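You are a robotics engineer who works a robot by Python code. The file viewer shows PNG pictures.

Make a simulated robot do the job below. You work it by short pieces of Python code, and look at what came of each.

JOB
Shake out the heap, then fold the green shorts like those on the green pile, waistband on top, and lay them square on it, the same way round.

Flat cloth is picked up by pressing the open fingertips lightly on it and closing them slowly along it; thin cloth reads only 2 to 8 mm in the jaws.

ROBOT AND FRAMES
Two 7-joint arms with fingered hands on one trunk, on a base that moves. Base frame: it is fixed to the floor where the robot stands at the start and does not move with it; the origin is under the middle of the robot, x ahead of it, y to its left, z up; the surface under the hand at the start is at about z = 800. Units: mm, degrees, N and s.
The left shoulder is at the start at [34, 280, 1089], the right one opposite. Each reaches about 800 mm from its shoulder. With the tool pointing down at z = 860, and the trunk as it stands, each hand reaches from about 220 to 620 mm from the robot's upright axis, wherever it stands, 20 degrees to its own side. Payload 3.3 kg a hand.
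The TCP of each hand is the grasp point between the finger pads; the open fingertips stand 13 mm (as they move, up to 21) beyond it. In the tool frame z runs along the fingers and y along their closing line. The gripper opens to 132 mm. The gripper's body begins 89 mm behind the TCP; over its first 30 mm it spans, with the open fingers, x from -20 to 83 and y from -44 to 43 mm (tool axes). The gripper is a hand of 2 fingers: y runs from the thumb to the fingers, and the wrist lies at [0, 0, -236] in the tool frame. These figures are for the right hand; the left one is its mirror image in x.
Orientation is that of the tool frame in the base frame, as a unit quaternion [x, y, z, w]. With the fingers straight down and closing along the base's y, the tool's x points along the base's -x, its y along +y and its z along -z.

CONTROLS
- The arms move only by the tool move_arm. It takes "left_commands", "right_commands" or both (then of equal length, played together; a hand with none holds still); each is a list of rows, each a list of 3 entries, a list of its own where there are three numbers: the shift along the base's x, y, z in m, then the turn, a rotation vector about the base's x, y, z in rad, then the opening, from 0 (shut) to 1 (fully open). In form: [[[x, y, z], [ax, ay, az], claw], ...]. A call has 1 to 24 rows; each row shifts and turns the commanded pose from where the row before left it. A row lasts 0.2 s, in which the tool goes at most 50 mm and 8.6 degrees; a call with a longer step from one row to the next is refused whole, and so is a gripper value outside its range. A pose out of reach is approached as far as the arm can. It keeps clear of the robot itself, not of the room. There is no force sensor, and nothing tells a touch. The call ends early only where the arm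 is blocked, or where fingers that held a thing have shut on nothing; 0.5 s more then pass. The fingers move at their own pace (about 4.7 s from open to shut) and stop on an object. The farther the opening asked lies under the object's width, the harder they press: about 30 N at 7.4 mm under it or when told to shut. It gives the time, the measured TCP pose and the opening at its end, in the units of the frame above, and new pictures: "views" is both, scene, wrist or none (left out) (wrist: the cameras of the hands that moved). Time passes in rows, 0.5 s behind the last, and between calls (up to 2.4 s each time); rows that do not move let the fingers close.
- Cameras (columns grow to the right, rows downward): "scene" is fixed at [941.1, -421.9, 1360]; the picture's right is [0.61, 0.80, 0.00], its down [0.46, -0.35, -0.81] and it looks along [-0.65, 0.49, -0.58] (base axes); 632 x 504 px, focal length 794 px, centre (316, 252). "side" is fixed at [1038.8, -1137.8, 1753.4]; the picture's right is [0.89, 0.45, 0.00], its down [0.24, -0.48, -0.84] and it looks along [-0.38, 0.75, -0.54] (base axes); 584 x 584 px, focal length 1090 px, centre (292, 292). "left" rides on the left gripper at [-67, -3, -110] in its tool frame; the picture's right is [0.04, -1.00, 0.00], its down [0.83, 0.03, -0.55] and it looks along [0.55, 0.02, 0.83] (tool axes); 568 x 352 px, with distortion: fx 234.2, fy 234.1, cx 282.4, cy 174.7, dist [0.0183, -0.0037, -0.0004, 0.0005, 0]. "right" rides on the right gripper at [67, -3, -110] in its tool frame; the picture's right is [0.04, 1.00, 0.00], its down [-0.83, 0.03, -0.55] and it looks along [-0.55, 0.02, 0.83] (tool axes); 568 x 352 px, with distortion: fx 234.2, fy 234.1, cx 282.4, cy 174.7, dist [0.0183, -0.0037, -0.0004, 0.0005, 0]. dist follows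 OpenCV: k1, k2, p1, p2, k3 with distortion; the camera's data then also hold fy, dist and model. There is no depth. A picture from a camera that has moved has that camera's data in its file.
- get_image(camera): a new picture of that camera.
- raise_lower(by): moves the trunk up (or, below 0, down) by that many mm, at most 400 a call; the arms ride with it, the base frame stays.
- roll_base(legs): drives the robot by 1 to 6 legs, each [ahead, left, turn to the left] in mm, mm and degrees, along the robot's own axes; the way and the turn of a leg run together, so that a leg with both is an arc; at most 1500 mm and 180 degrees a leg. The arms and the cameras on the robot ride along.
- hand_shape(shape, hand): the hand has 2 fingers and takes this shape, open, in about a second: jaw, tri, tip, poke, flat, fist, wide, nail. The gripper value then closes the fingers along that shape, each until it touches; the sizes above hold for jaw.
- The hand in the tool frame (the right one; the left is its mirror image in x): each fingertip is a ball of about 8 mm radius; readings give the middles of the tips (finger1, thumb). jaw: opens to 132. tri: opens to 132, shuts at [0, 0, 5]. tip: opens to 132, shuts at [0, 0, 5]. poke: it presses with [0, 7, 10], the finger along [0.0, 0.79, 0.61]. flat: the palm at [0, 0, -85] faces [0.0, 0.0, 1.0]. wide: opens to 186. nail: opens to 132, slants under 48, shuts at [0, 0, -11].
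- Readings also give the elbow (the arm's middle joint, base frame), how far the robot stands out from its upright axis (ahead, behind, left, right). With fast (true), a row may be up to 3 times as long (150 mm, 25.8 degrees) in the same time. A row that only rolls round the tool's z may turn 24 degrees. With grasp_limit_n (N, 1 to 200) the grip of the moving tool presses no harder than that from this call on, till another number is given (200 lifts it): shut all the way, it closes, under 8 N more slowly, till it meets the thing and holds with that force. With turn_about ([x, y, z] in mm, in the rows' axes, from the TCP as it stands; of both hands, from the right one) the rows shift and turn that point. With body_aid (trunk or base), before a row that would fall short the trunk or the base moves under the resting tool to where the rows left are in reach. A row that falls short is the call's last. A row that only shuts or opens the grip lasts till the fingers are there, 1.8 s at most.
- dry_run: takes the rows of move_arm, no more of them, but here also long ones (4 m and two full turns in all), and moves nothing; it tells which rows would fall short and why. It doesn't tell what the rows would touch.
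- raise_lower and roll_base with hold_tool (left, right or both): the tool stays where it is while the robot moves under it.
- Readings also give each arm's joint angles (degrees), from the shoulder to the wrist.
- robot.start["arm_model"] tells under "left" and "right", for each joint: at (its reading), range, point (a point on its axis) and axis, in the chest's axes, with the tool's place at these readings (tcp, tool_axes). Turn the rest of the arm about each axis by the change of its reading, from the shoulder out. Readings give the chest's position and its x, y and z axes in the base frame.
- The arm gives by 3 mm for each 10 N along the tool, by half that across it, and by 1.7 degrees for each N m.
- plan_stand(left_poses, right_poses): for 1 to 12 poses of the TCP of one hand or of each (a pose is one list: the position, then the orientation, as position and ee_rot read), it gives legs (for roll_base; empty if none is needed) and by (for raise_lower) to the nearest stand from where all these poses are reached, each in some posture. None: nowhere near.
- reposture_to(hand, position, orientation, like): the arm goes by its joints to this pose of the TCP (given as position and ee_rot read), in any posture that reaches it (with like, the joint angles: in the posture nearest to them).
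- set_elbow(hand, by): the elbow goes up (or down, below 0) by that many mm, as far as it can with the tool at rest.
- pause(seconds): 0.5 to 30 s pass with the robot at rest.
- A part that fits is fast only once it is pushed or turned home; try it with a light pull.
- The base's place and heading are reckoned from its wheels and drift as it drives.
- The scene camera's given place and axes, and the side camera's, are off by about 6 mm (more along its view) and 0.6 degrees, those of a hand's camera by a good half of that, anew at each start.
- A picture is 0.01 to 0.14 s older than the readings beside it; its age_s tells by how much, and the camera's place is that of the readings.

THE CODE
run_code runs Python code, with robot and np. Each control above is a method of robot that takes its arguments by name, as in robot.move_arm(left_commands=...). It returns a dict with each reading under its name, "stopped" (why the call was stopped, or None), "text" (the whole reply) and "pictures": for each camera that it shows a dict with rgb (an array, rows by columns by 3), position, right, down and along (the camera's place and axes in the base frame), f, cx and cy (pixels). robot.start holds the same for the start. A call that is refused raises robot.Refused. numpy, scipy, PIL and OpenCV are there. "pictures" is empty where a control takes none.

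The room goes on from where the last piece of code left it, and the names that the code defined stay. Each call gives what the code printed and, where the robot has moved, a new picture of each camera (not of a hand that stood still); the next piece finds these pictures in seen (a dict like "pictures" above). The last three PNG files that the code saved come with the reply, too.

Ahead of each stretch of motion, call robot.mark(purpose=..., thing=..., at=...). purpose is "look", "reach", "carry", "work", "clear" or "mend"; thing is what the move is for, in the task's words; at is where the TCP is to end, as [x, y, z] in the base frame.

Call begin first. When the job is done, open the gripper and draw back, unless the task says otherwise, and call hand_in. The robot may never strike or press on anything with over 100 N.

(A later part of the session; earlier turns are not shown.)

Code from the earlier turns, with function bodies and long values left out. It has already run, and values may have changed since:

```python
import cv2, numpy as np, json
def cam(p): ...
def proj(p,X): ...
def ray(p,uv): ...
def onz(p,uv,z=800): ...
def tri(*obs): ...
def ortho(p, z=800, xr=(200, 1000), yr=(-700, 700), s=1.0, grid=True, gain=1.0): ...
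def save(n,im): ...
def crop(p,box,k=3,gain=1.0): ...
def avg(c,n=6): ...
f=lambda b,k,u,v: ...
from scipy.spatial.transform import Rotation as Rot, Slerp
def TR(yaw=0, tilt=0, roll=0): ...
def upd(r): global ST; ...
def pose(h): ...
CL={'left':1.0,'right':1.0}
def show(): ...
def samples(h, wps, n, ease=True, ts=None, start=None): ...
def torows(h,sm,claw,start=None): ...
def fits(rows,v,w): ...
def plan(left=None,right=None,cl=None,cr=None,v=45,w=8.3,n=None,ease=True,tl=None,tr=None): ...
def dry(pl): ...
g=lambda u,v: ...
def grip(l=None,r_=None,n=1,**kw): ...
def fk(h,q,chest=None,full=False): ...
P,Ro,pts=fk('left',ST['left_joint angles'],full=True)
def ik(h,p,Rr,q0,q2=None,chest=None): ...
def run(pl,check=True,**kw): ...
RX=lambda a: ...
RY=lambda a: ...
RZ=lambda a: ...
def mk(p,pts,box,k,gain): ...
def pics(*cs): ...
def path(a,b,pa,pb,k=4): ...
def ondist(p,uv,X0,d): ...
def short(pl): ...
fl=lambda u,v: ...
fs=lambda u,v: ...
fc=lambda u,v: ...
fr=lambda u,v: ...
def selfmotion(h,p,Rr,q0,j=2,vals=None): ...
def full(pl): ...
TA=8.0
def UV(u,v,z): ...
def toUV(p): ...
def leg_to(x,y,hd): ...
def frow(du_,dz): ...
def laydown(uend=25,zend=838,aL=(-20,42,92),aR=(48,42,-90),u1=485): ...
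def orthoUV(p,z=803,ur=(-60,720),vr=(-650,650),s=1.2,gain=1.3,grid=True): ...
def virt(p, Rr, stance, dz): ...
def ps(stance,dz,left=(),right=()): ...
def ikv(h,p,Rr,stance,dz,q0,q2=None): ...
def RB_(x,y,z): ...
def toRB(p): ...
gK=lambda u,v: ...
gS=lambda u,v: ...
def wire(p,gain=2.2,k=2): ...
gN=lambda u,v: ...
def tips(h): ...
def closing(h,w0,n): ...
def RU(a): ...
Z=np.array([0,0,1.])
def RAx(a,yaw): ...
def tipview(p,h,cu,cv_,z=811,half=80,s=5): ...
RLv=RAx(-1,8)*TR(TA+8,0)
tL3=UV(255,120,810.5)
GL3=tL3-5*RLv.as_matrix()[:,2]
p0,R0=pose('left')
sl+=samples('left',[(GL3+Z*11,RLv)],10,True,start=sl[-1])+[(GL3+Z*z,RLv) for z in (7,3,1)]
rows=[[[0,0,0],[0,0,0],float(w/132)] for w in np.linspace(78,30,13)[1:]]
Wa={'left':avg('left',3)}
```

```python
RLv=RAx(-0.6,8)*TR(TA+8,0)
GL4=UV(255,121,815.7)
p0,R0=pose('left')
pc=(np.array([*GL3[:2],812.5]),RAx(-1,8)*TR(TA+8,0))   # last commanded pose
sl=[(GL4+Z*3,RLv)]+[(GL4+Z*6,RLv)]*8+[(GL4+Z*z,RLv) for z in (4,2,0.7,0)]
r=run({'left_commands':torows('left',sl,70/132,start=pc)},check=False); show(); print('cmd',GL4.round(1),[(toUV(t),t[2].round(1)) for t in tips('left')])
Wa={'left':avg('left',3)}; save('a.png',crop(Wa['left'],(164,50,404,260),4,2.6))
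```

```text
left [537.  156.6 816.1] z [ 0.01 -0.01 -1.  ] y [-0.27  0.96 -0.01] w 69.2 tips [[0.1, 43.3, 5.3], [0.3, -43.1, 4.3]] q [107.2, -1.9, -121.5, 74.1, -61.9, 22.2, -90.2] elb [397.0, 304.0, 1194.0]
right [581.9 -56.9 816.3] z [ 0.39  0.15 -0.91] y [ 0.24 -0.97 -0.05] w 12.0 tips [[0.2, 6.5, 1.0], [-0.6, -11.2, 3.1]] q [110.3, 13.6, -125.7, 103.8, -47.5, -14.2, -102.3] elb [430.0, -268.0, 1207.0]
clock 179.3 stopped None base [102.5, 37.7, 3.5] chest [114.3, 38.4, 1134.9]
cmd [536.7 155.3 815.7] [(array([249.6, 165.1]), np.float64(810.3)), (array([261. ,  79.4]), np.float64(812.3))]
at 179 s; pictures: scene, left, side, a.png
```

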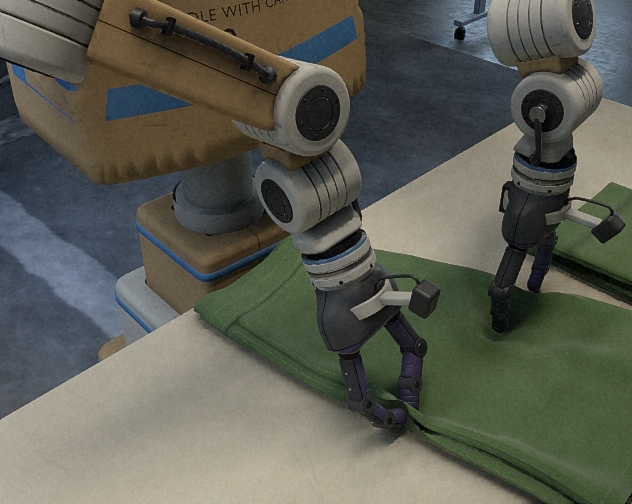

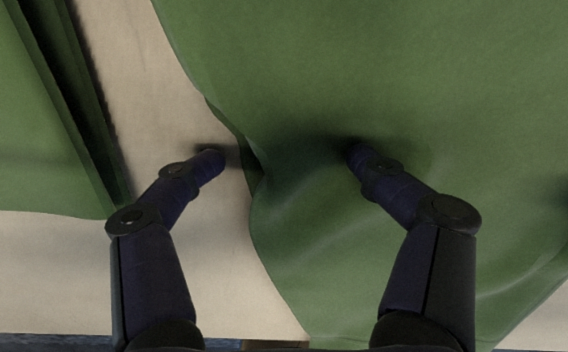

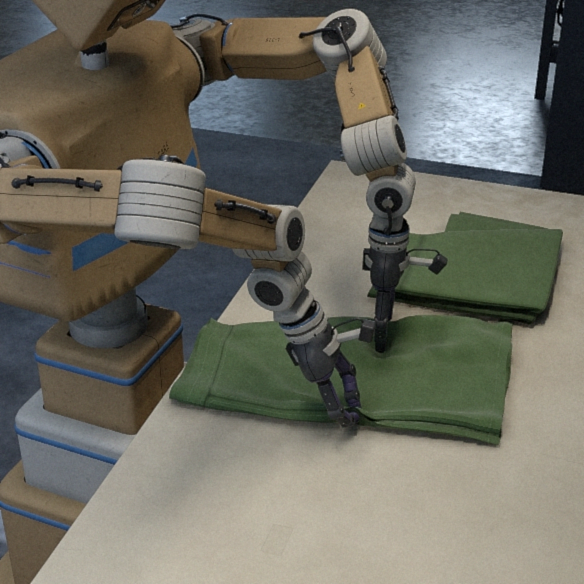

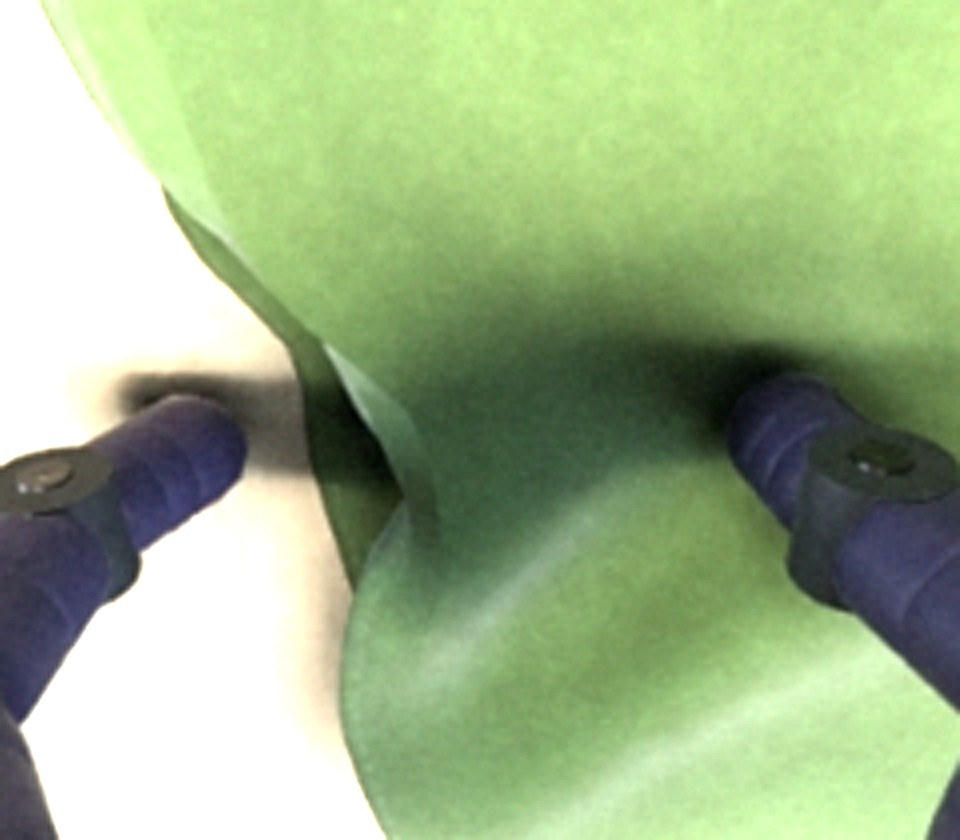

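```python
rows=[[[0,0,-0.0003 if i==0 else 0],[0,0,0],float(w/132)] for i,w in enumerate(np.linspace(70,28,11)[1:])]
r=run({'left_commands':rows},check=False); show(); print([(toUV(t),t[2].round(1)) for t in tips('left')])
Wa={'left':avg('left',3)}; save('a.png',crop(Wa['left'],(164,50,404,260),4,2.8))
```

```text
left [536.9 156.6 815.3] z [ 0.   -0.01 -1.  ] y [-0.27  0.96 -0.01] w 17.0 tips [[0.5, 8.2, 2.2], [0.3, -14.0, 3.2]] q [107.1, -2.1, -121.6, 73.9, -62.0, 22.2, -90.2] elb [397.0, 303.0, 1193.0]
right [581.8 -56.7 816.4] z [ 0.39  0.15 -0.91] y [ 0.24 -0.97 -0.05] w 12.0 tips [[0.2, 6.5, 1.0], [-0.6, -11.2, 3.1]] q [110.3, 13.6, -125.7, 103.9, -47.5, -14.2, -102.3] elb [430.0, -268.0, 1207.0]
clock 183.0 stopped None base [102.5, 37.7, 3.5] chest [114.4, 38.3, 1134.9]
[(array([253.8, 130.3]), np.float64(813.0)), (array([257. , 108.3]), np.float64(812.2))]
at 183 s; pictures: scene, left, side, a.png
```

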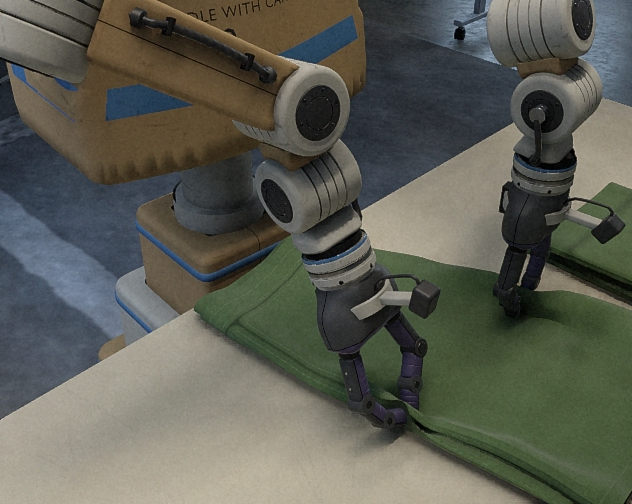

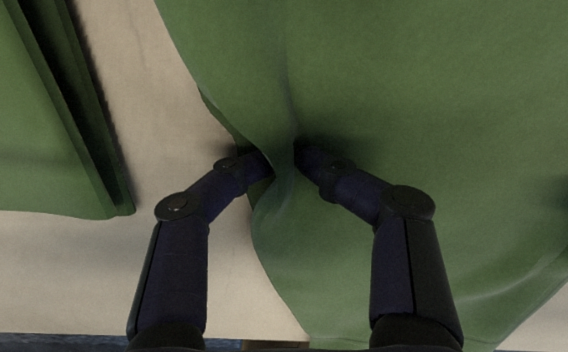

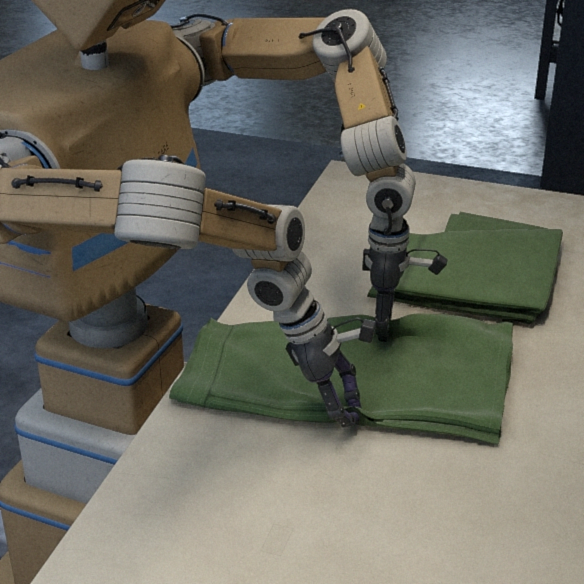

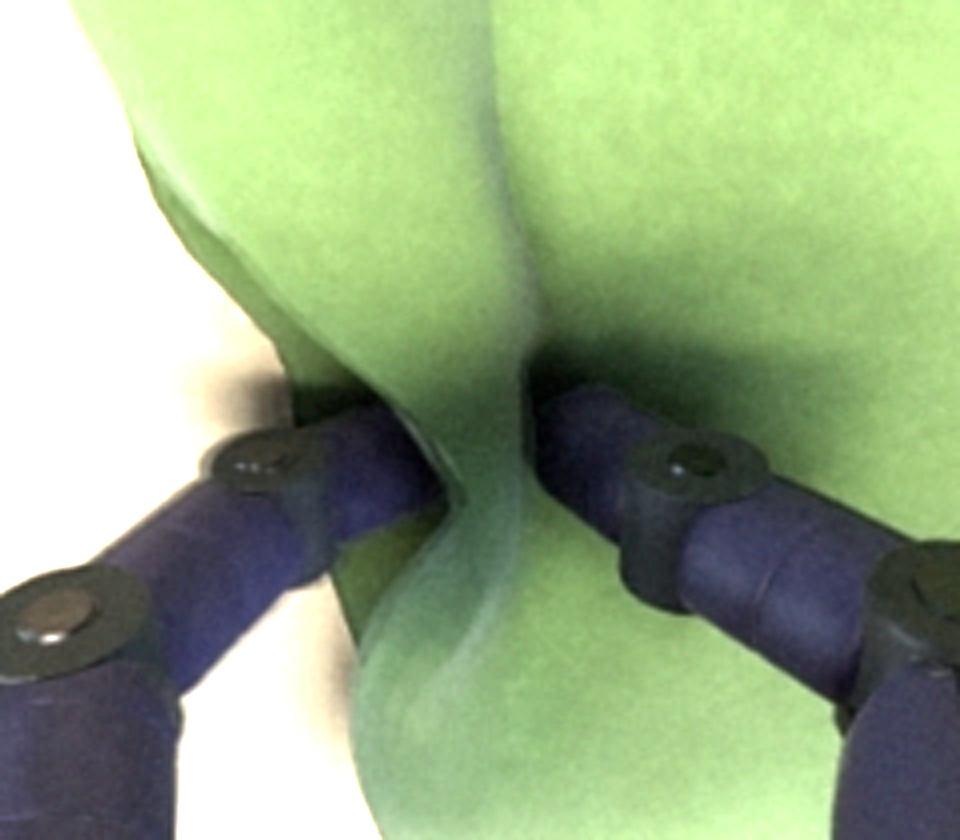

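```python
RLr=TR(TA+96,0)
GL5=UV(255,118,813)
robot.mark(purpose='mend',thing='green shorts (left grip missed the lower half)',at=GL5.tolist())
p0,R0=pose('left')
sl=[(p0+Z*4,R0),(p0+Z*8,R0),(p0+Z*11,R0),(p0+Z*18,R0),(p0+Z*30,R0)]
sl+=samples('left',[(GL5+Z*36,TR(TA+50,0)),(GL5+Z*24,RLr)],11,False,start=sl[-1])+[(GL5+Z*z,RLr) for z in (14,7,2.5,0)]
rows=torows('left',sl,60/132)
print(fits(rows,50,8.6))
r=run({'left_commands':rows}); show(); print('cmd',GL5.round(1),[(toUV(t),t[2].round(1)) for t in tips('left')])
Wa={'left':avg('left',3)}; save('a.png',crop(Wa['left'],(144,50,424,260),4,2.4))
```

```text
True
left [537.  153.1 817. ] z [-0.01 -0.   -1.  ] y [-0.97 -0.24  0.01] w 60.5 tips [[0.5, 38.1, 5.3], [0.2, -37.6, 5.1]] q [103.4, -2.3, -115.0, 69.3, -69.6, 19.1, -7.1] elb [400.0, 301.0, 1178.0]
right [581.6 -56.9 816.5] z [ 0.4   0.15 -0.91] y [ 0.24 -0.97 -0.05] w 12.0 tips [[0.0, 5.8, 1.7], [-0.6, -11.2, 3.1]] q [110.2, 13.6, -125.7, 103.7, -47.4, -14.2, -102.4] elb [430.0, -268.0, 1207.0]
clock 187.7 stopped None base [102.5, 37.7, 3.5] chest [113.5, 38.4, 1135.5]
cmd [537.1 152.3 813. ] [(array([217.1, 114.3]), np.float64(811.9)), (array([292.4, 122.5]), np.float64(811.7))]
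at 188 s; pictures: scene, left, side, a.png
```

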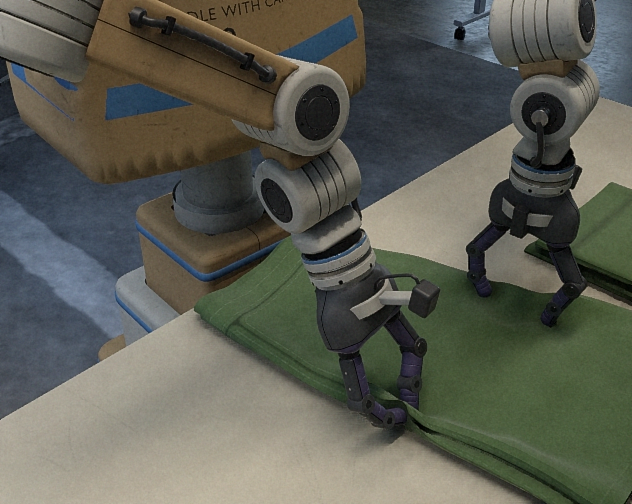

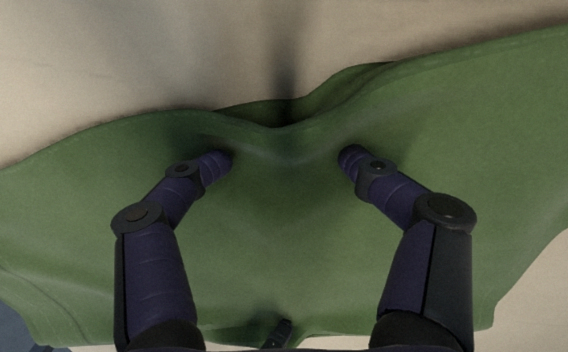

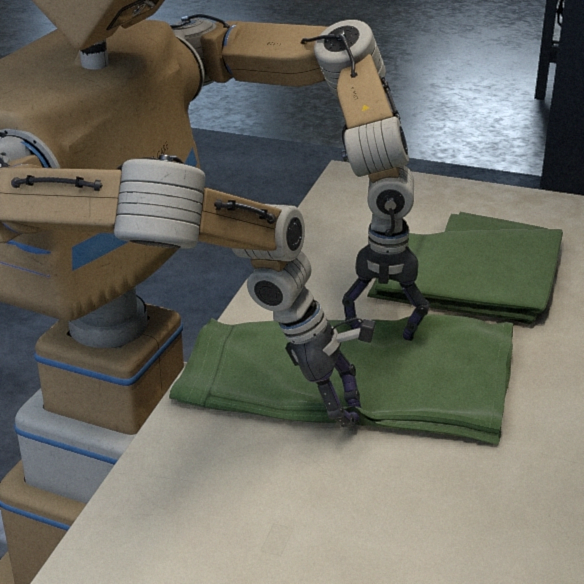

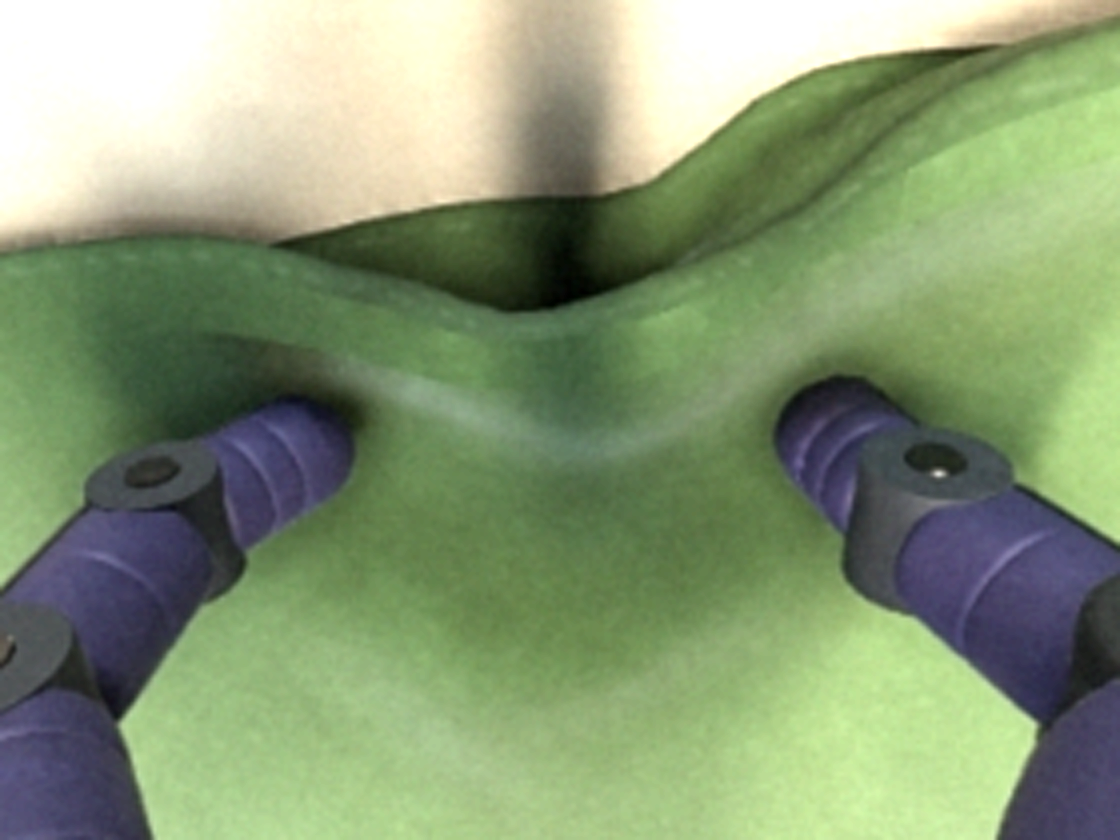

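```python
r=run({'left_commands':closing('left',60,13)},check=False); show(); print([(toUV(t),t[2].round(1)) for t in tips('left')])
Wa={'left':avg('left',3)}; save('a.png',crop(Wa['left'],(144,50,424,260),4,2.4))
```

```text
left [537.5 151.9 815. ] z [ 0. -0. -1.] y [-0.97 -0.24  0.  ] w 16.5 tips [[0.6, 8.5, 2.0], [-0.9, -12.7, 2.6]] q [103.3, -2.2, -114.9, 69.7, -69.4, 18.4, -6.7] elb [400.0, 301.0, 1177.0]
right [581.9 -57.1 816.3] z [ 0.39  0.15 -0.91] y [ 0.24 -0.97 -0.05] w 12.0 tips [[0.0, 5.8, 1.7], [-0.6, -11.2, 3.1]] q [110.2, 13.6, -125.7, 103.8, -47.5, -14.2, -102.4] elb [430.0, -268.0, 1207.0]
clock 193.7 stopped None base [102.5, 37.7, 3.5] chest [114.2, 38.1, 1135.3]
[(array([246.9, 116. ]), np.float64(813.0)), (array([267.9, 119.7]), np.float64(812.4))]
at 194 s; pictures: scene, left, side, a.png
```

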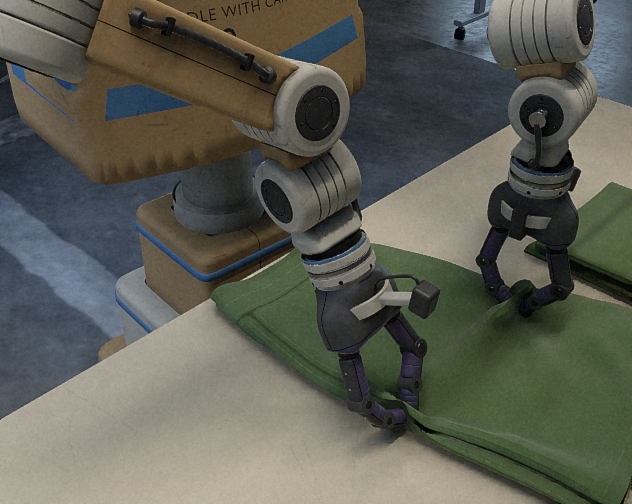

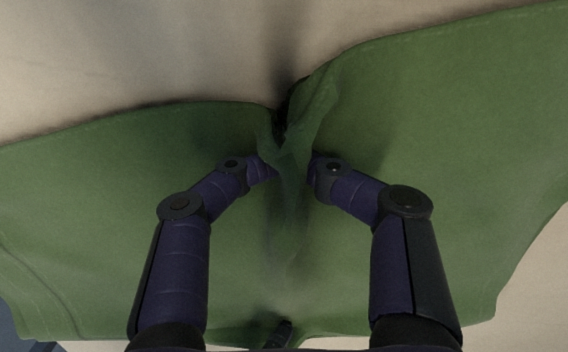

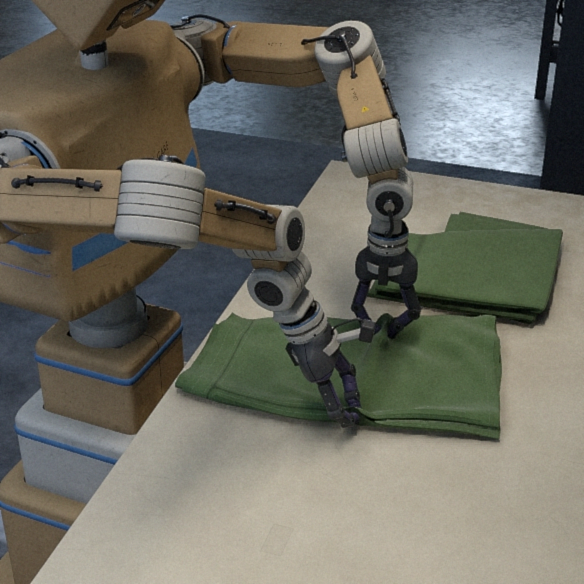

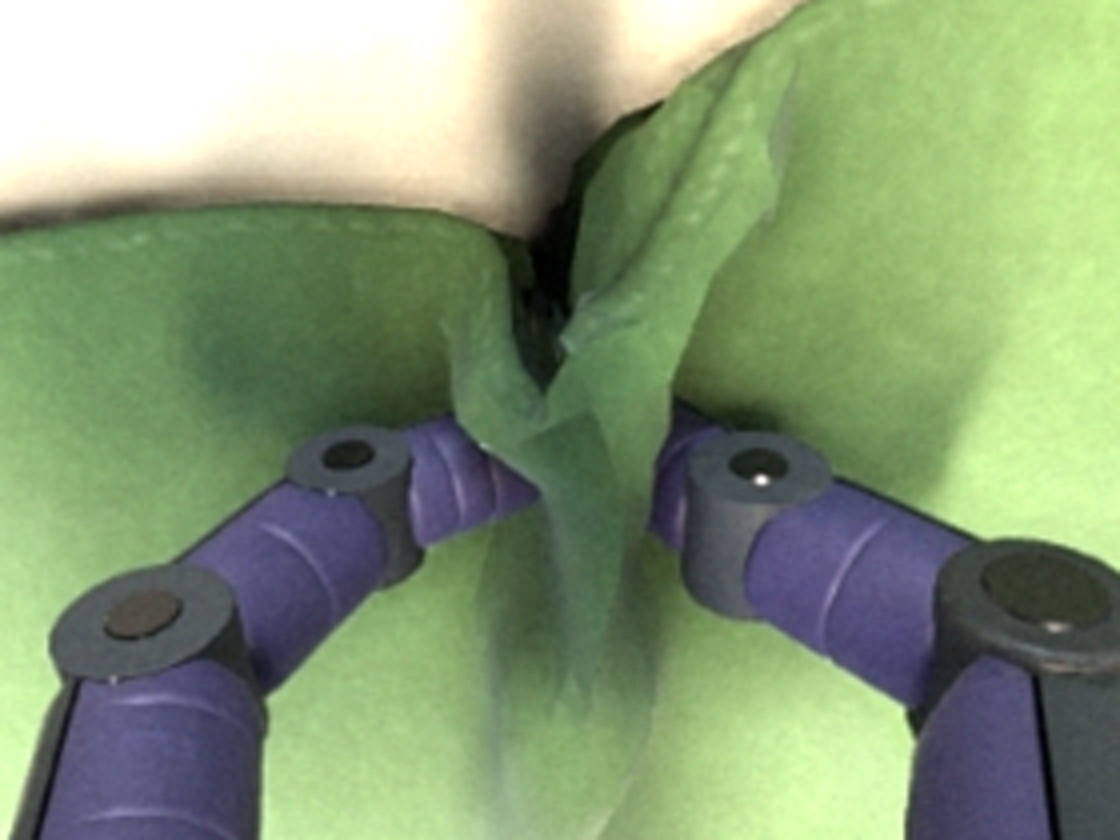

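```python
pL,RLc=pose('left'); pR,RRc=pose('right')
robot.mark(purpose='work',thing='green shorts (cross fold, lifted at the fold line)',at=UV(240,110,1075).tolist())
pl=plan(left=[(UV(256,118,878),RLr)],right=[(UV(273,-98,892),RAx(10,6)*TR(TA+6,22,180))],cl=0.0,cr=0.0,v=16)
r=run(pl); show()
Wa={c:avg(c,3) for c in ('left','right')}; save('a.png',np.hstack([crop(Wa['left'],(104,0,464,300),3,2.4),crop(Wa['right'],(144,0,424,300),3,2.0)]))
```

```text
left [537.4 153.4 875.2] z [-0. -0. -1.] y [-0.97 -0.24  0.  ] w 16.0 tips [[0.6, 8.5, 2.0], [0.8, -10.3, 1.5]] q [112.3, -1.8, -115.0, 72.4, -71.2, 26.4, -5.6] elb [390.0, 303.0, 1222.0]
right [585.6 -58.5 890.9] z [ 0.33  0.24 -0.91] y [ 0.23 -0.96 -0.17] w 12.0 tips [[0.2, 6.4, 1.0], [-0.6, -11.2, 3.1]] q [118.8, 21.2, -120.2, 104.8, -49.0, -0.2, -104.4] elb [410.0, -305.0, 1246.0]
clock 195.9 stopped None base [102.5, 37.7, 3.5] chest [114.8, 38.2, 1135.2]
at 196 s; pictures: scene, right, left, side, a.png
```

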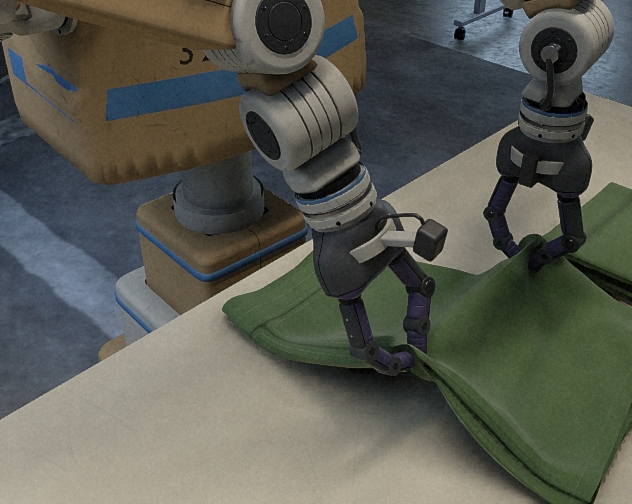

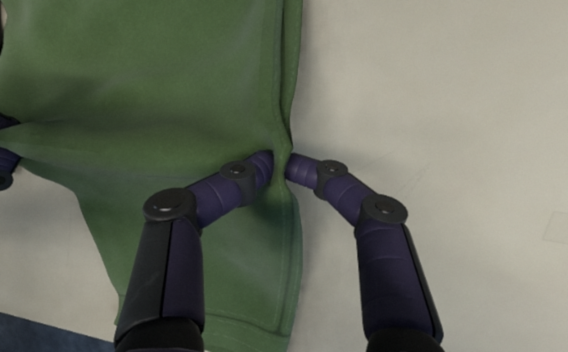

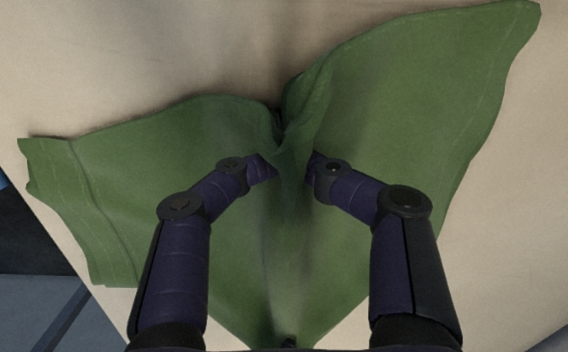

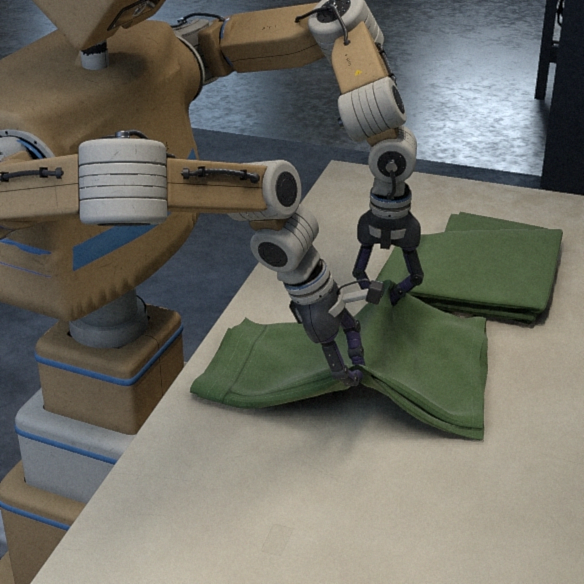

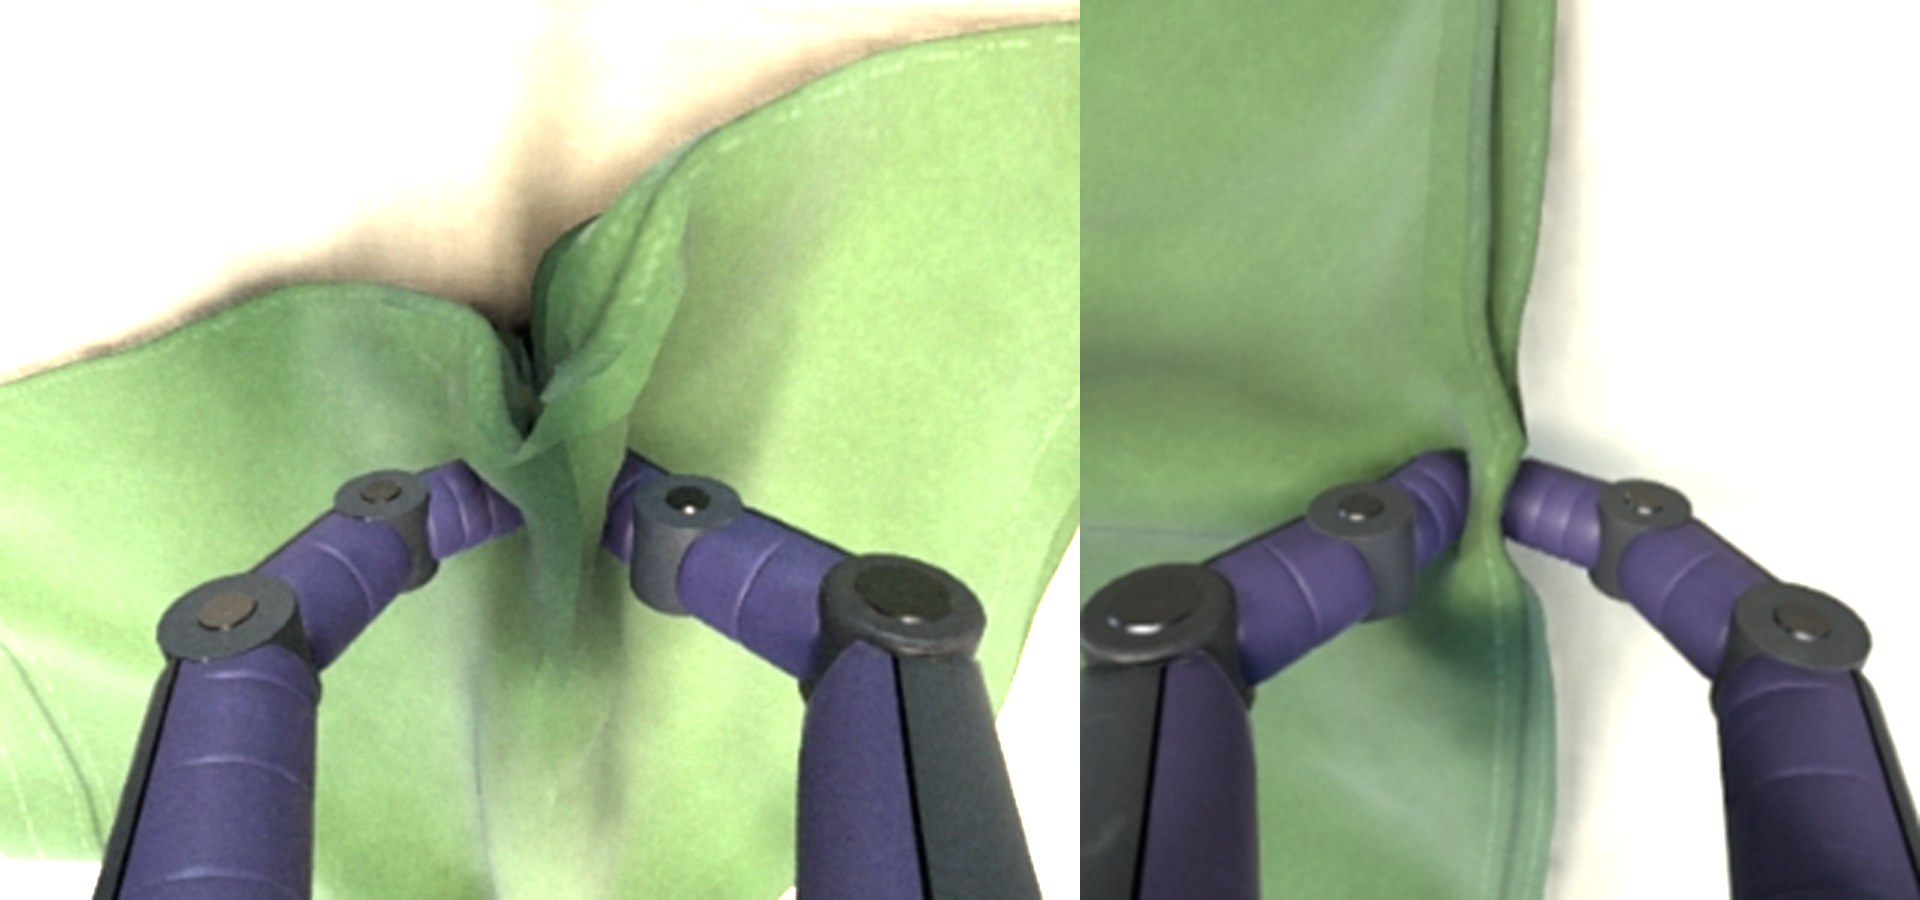

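```python
stP=(-152,303,4)
def oriR(tilt,roll,yaw=1): return RAx(roll,yaw)*TR(TA+yaw,tilt,180)
def oriL(tilt,roll,yaw=1): return RAx(-roll,yaw)*TR(TA+yaw,tilt,90)
keyR=[(UV(142,257,1100),oriR(6,30)),(UV(230,257,1020),oriR(14,26)),(UV(360,258,915),oriR(24,22)),(UV(440,258,858),oriR(30,20)),(UV(476,258,842),oriR(32,20))]
keyL=[(UV(139,473,1075),oriL(0,16)),(UV(226,473,996),oriL(2,14)),(UV(350,473,898),oriL(8,12)),(UV(420,473,853),oriL(14,10)),(UV(450,473,842),oriL(16,10))]
vR=[virt(p,Rr,stP,0) for p,Rr in keyR]; vL=[virt(p,Rr,stP,0) for p,Rr in keyL]
print([toUV(v[0]) for v in (vR[0],vL[0])])
pL,RLc=pose('left'); pR,RRc=pose('right')
def mid(a,b,t,tz): return np.array([*(a[:2]+(b[:2]-a[:2])*t),a[2]+(b[2]-a[2])*tz])
def sl_(Ra,Rb,t): return Slerp([0,1],Rot.concatenate([Ra,Rb]))(t)
wl=[(mid(pL,vL[0][0],0.18,0.55),sl_(RLc,vL[0][1],0.4)),(mid(pL,vL[0][0],0.55,0.92),sl_(RLc,vL[0][1],0.75)),vL[0]]
wr=[(mid(pR,vR[0][0],0.18,0.55),sl_(RRc,vR[0][1],0.4)),(mid(pR,vR[0][0],0.55,0.92),sl_(RRc,vR[0][1],0.75)),vR[0]]
plLift=plan(left=wl,right=wr,tl=[0.42,0.75,1],tr=[0.42,0.75,1],cl=0.0,cr=0.0,v=30)
print(len(plLift['left_commands']),full(plLift))
p2=plan(left=wl,right=wr,tl=[0.42,0.75,1],tr=[0.42,0.75,1],cl=0.0,cr=0.0,n=9)
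test={'left_commands':p2['left_commands']+torows('left',samples('left',vL[1:],12,False,start=vL[0]),0.0,start=vL[0]),
      'right_commands':p2['right_commands']+torows('right',samples('right',vR[1:],12,False,start=vR[0]),0.0,start=vR[0])}
print(full(test))
print([round(float(np.linalg.norm(a[0]-b[0])),1) for a,b in zip(wl+vL,wr+vR)],np.linalg.norm(pL-pR))
```

```text
[array([ 92.7, -24. ]), array([121.6, 190.1])]
15 every row is in reach
every row is in reach
[217.3, 216.7, 217.5, 217.5, 217.4, 215.9, 216.0, 216.6] 217.87918670676189
at 196 s; pictures: scene, side
```

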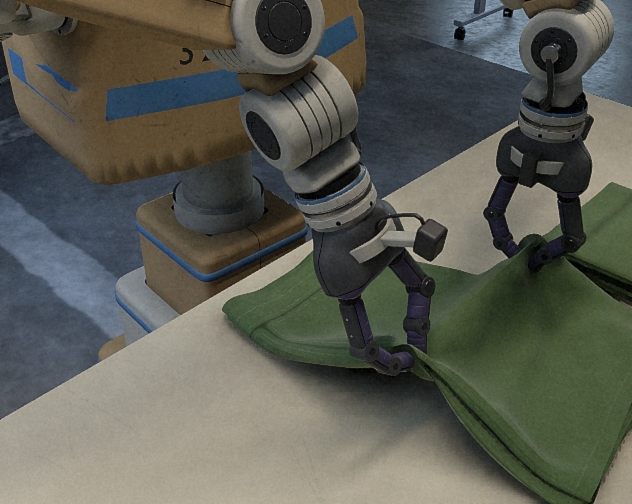

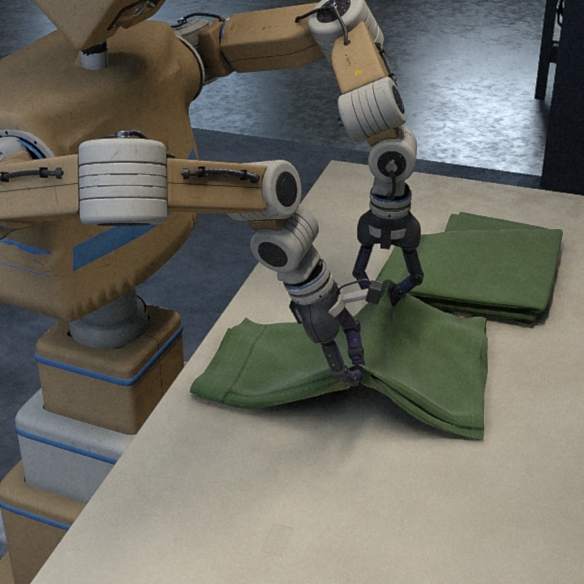

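```python
robot.mark(purpose='work',thing='green shorts (cross fold, lifted at the fold line)',at=vL[0][0].tolist())
r=run(plLift); show()
Wa={c:avg(c,2) for c in ('left','right','scene','side')}
save('a.png',np.hstack([crop(Wa['scene'],(200,0,560,340),2,2.2),crop(Wa['side'],(160,100,380,440),2,2.2)]))
```

```text
left [ 394.5  204.9 1075.4] z [ 0.01 -0.27 -0.96] y [-1.   -0.02 -0.  ] w 15.8 tips [[0.6, 8.5, 2.0], [0.8, -10.3, 1.5]] q [141.7, 34.1, -97.2, 116.7, -69.2, 46.7, 2.7] elb [272.0, 470.0, 1326.0]
right [ 395.6  -10.6 1100.7] z [ 0.11  0.5  -0.86] y [ 0.01 -0.86 -0.5 ] w 12.0 tips [[0.2, 6.4, 1.0], [-0.6, -11.2, 3.1]] q [141.9, 35.3, -90.8, 126.6, -52.4, 32.8, -59.6] elb [323.0, -374.0, 1327.0]
clock 200.3 stopped None base [102.5, 37.7, 3.5] chest [113.2, 38.9, 1134.5]
at 202 s; pictures: scene, right, left, side, a.png
```

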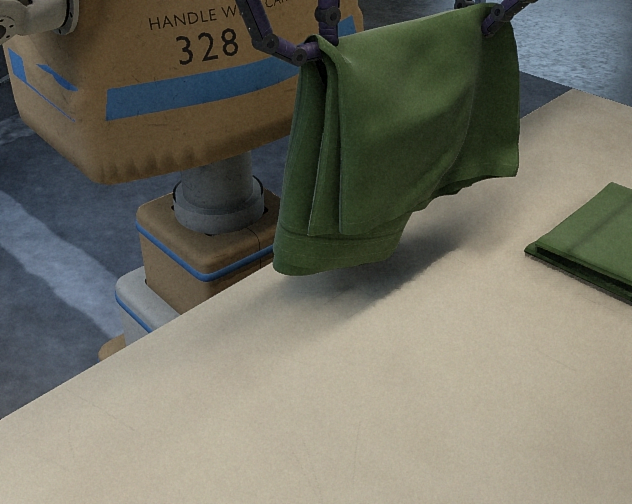

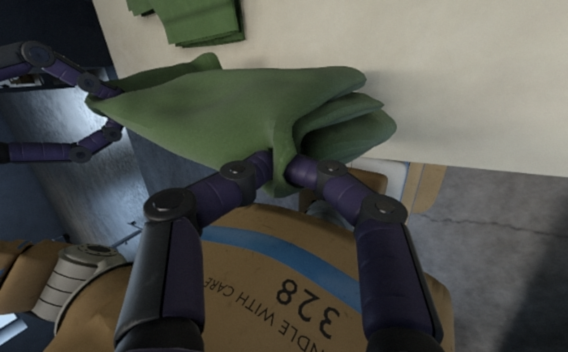

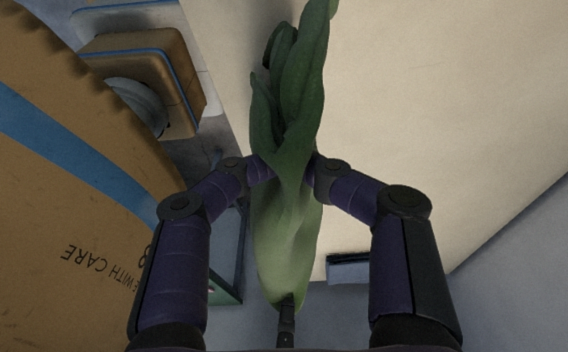

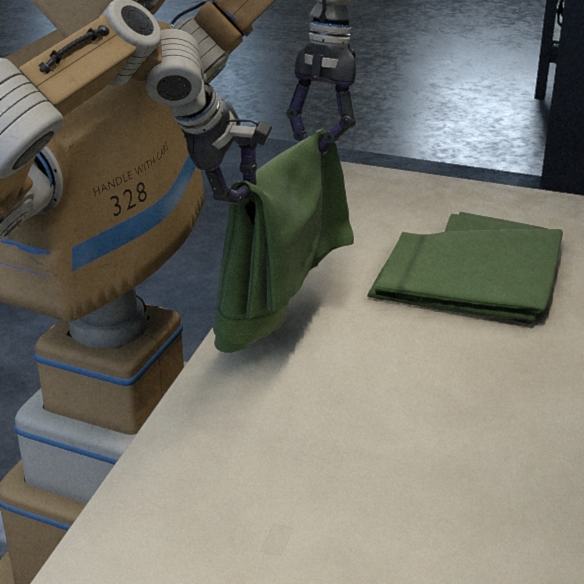

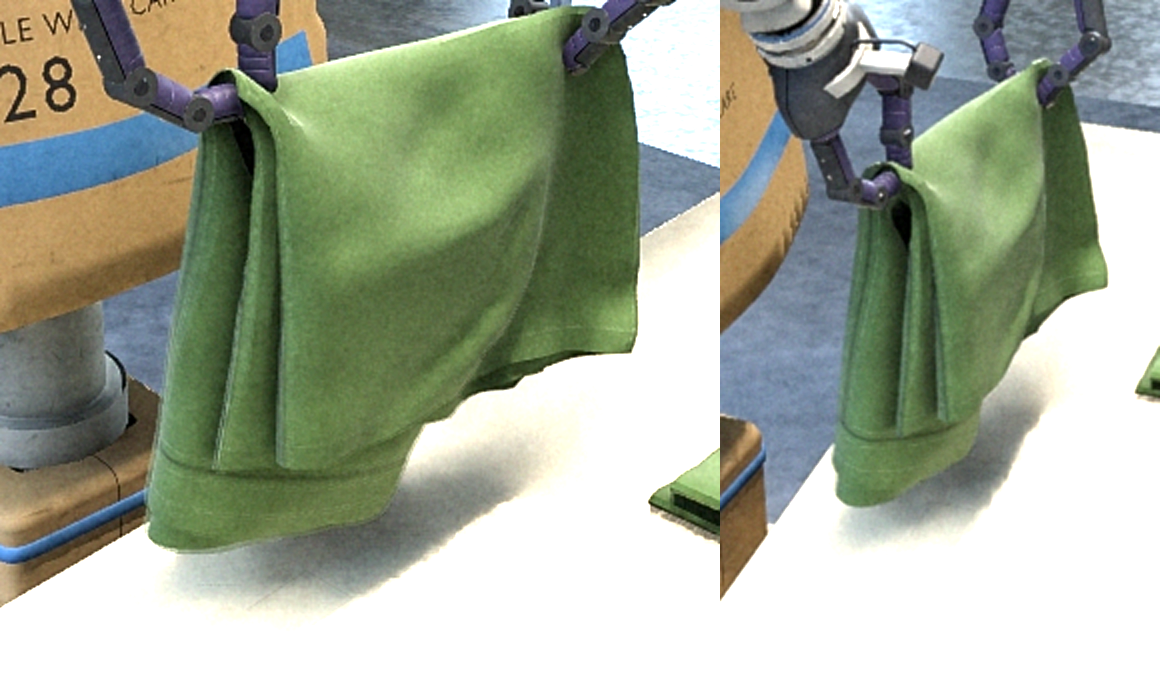

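```python
show()
import inspect
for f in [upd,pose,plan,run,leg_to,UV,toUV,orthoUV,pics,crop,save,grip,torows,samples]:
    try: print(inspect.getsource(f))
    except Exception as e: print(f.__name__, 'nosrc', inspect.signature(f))
print(stP, ts4)
for k in keyR: print(np.round(toUV(k[0]),1), np.round(k[1].as_matrix(),2).tolist())
for k in keyL: print(np.round(toUV(k[0]),1), np.round(k[1].as_matrix(),2).tolist())
P=pics('scene','side')
save('a_scene',P['scene']['rgb']) if isinstance(P,dict) else print(type(P))
save('a_side',P['side']['rgb']) if isinstance(P,dict) else None
```

```text
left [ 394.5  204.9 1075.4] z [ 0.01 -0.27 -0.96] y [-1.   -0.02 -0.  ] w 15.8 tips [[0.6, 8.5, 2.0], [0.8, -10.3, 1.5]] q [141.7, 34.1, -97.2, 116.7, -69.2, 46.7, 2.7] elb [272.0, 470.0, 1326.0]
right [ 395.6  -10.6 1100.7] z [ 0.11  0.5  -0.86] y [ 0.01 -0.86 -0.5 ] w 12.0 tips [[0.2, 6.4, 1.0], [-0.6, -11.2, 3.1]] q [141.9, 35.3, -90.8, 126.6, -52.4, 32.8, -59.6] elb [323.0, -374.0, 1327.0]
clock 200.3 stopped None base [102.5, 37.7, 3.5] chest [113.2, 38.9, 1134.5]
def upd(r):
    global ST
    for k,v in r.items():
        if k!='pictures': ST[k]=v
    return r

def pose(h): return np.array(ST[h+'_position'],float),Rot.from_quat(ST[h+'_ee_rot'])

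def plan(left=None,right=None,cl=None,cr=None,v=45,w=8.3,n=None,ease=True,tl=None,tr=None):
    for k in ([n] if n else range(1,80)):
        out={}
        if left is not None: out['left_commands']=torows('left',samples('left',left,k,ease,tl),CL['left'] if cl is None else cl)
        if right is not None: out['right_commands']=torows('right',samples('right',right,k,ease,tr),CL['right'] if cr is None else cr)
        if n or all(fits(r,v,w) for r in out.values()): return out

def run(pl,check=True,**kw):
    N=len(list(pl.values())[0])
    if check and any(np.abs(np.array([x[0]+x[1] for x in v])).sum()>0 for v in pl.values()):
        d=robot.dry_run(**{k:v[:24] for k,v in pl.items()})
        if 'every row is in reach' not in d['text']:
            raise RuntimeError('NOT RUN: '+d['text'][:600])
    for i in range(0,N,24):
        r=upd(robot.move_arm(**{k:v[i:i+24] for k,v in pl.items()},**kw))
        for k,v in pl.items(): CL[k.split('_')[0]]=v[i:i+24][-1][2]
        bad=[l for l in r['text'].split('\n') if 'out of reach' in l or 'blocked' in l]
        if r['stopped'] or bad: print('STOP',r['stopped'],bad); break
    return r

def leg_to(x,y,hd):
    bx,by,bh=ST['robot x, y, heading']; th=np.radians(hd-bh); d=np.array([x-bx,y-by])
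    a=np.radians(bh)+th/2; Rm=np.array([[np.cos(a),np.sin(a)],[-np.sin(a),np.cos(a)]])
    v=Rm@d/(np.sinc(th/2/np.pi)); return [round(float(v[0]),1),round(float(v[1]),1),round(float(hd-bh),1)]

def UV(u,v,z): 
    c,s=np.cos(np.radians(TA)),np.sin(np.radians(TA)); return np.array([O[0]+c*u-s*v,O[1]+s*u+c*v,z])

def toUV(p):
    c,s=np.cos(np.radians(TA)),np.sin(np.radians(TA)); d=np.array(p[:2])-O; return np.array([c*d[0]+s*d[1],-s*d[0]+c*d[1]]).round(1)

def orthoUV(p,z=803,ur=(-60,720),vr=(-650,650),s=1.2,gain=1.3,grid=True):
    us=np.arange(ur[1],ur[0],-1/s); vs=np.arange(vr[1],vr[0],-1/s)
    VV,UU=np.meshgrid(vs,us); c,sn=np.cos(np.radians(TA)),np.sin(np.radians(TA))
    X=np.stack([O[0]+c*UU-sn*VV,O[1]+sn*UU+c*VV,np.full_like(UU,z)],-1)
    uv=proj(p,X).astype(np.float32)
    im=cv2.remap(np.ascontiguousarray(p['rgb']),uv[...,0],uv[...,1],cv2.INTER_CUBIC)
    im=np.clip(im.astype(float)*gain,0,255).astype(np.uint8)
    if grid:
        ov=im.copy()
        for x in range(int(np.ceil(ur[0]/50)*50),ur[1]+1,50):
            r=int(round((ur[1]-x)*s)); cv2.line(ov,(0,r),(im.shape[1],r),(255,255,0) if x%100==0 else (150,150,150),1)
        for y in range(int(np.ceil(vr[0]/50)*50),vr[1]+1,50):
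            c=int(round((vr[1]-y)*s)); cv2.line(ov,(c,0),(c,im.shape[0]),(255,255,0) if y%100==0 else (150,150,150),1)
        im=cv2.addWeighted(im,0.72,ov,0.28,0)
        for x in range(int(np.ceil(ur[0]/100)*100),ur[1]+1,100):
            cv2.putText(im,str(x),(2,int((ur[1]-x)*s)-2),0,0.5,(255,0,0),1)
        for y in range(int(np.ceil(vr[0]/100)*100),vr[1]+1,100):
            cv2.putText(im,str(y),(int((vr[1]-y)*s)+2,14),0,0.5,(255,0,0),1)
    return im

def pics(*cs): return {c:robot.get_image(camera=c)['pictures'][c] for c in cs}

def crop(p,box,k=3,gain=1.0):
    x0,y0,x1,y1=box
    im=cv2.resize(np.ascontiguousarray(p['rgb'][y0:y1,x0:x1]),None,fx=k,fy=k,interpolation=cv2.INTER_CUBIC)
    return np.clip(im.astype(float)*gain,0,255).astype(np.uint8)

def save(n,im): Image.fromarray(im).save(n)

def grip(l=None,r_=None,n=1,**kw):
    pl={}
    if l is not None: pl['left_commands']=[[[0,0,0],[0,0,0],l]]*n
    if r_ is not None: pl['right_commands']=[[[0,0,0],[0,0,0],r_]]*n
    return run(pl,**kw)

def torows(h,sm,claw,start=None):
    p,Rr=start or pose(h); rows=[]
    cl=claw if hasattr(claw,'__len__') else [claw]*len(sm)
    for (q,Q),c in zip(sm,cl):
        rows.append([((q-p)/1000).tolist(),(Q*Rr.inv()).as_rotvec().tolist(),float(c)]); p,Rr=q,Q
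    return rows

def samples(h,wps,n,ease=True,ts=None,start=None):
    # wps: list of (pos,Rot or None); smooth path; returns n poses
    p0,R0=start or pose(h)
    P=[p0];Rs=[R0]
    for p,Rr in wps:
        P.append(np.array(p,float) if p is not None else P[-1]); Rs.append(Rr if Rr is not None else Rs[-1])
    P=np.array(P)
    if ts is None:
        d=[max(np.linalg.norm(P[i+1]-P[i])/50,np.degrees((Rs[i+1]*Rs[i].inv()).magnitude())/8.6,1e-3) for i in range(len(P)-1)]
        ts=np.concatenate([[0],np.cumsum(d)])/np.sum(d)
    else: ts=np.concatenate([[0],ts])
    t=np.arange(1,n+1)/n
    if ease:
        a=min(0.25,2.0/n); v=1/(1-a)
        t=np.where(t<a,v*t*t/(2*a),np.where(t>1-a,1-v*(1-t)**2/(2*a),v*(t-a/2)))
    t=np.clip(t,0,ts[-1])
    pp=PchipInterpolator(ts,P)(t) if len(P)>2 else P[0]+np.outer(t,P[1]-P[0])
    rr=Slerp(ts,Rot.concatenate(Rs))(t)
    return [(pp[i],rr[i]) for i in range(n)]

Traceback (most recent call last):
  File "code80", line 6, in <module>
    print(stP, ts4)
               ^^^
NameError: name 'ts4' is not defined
at 202 s; pictures: none, as the robot has not moved
```

```python
print(stP)
for k in keyR: print(np.round(toUV(k[0]),1), k[0][2], np.round(k[1].as_matrix(),2).tolist())
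for k in keyL: print(np.round(toUV(k[0]),1), k[0][2], np.round(k[1].as_matrix(),2).tolist())
P=pics('scene','side')
save('a_scene.png',crop(P['scene'],(0,0,632,504),2))
save('a_side.png',crop(P['side'],(0,0,584,584),2))
save('a_o.png',orthoUV(P['side'],821,(100,620),(100,650),2))
print(toUV(pose('right')[0]),toUV(pose('left')[0]),CL)
```

```text
(-152, 303, 4)
[142. 257.] 1100.0 [[0.99, 0.14, 0.03], [0.1, -0.86, 0.51], [0.09, -0.5, -0.86]]
[230. 257.] 1020.0 [[0.97, 0.14, 0.17], [0.05, -0.89, 0.46], [0.22, -0.44, -0.87]]
[360. 258.] 915.0 [[0.93, 0.15, 0.35], [-0.01, -0.92, 0.4], [0.38, -0.37, -0.85]]
[440. 258.] 858.0 [[0.88, 0.15, 0.45], [-0.03, -0.93, 0.37], [0.47, -0.34, -0.81]]
[476. 258.] 842.0 [[0.87, 0.15, 0.48], [-0.05, -0.93, 0.37], [0.5, -0.34, -0.8]]
[139. 473.] 1075.0 [[0.15, -0.99, 0.04], [-0.95, -0.16, -0.27], [0.28, 0.0, -0.96]]
[226. 473.] 996.0 [[0.15, -0.99, 0.07], [-0.96, -0.16, -0.23], [0.24, -0.03, -0.97]]
[350. 473.] 898.0 [[0.15, -0.97, 0.17], [-0.97, -0.18, -0.18], [0.21, -0.14, -0.97]]
[420. 473.] 853.0 [[0.15, -0.95, 0.27], [-0.97, -0.19, -0.13], [0.17, -0.24, -0.96]]
[450. 473.] 842.0 [[0.15, -0.94, 0.3], [-0.97, -0.2, -0.12], [0.17, -0.27, -0.95]]
[ 92.2 -23.7] [121.1 189.9] {'left': 0.0, 'right': 0.0}
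at 203 s; pictures: a_scene.png, a_side.png, a_o.png
```

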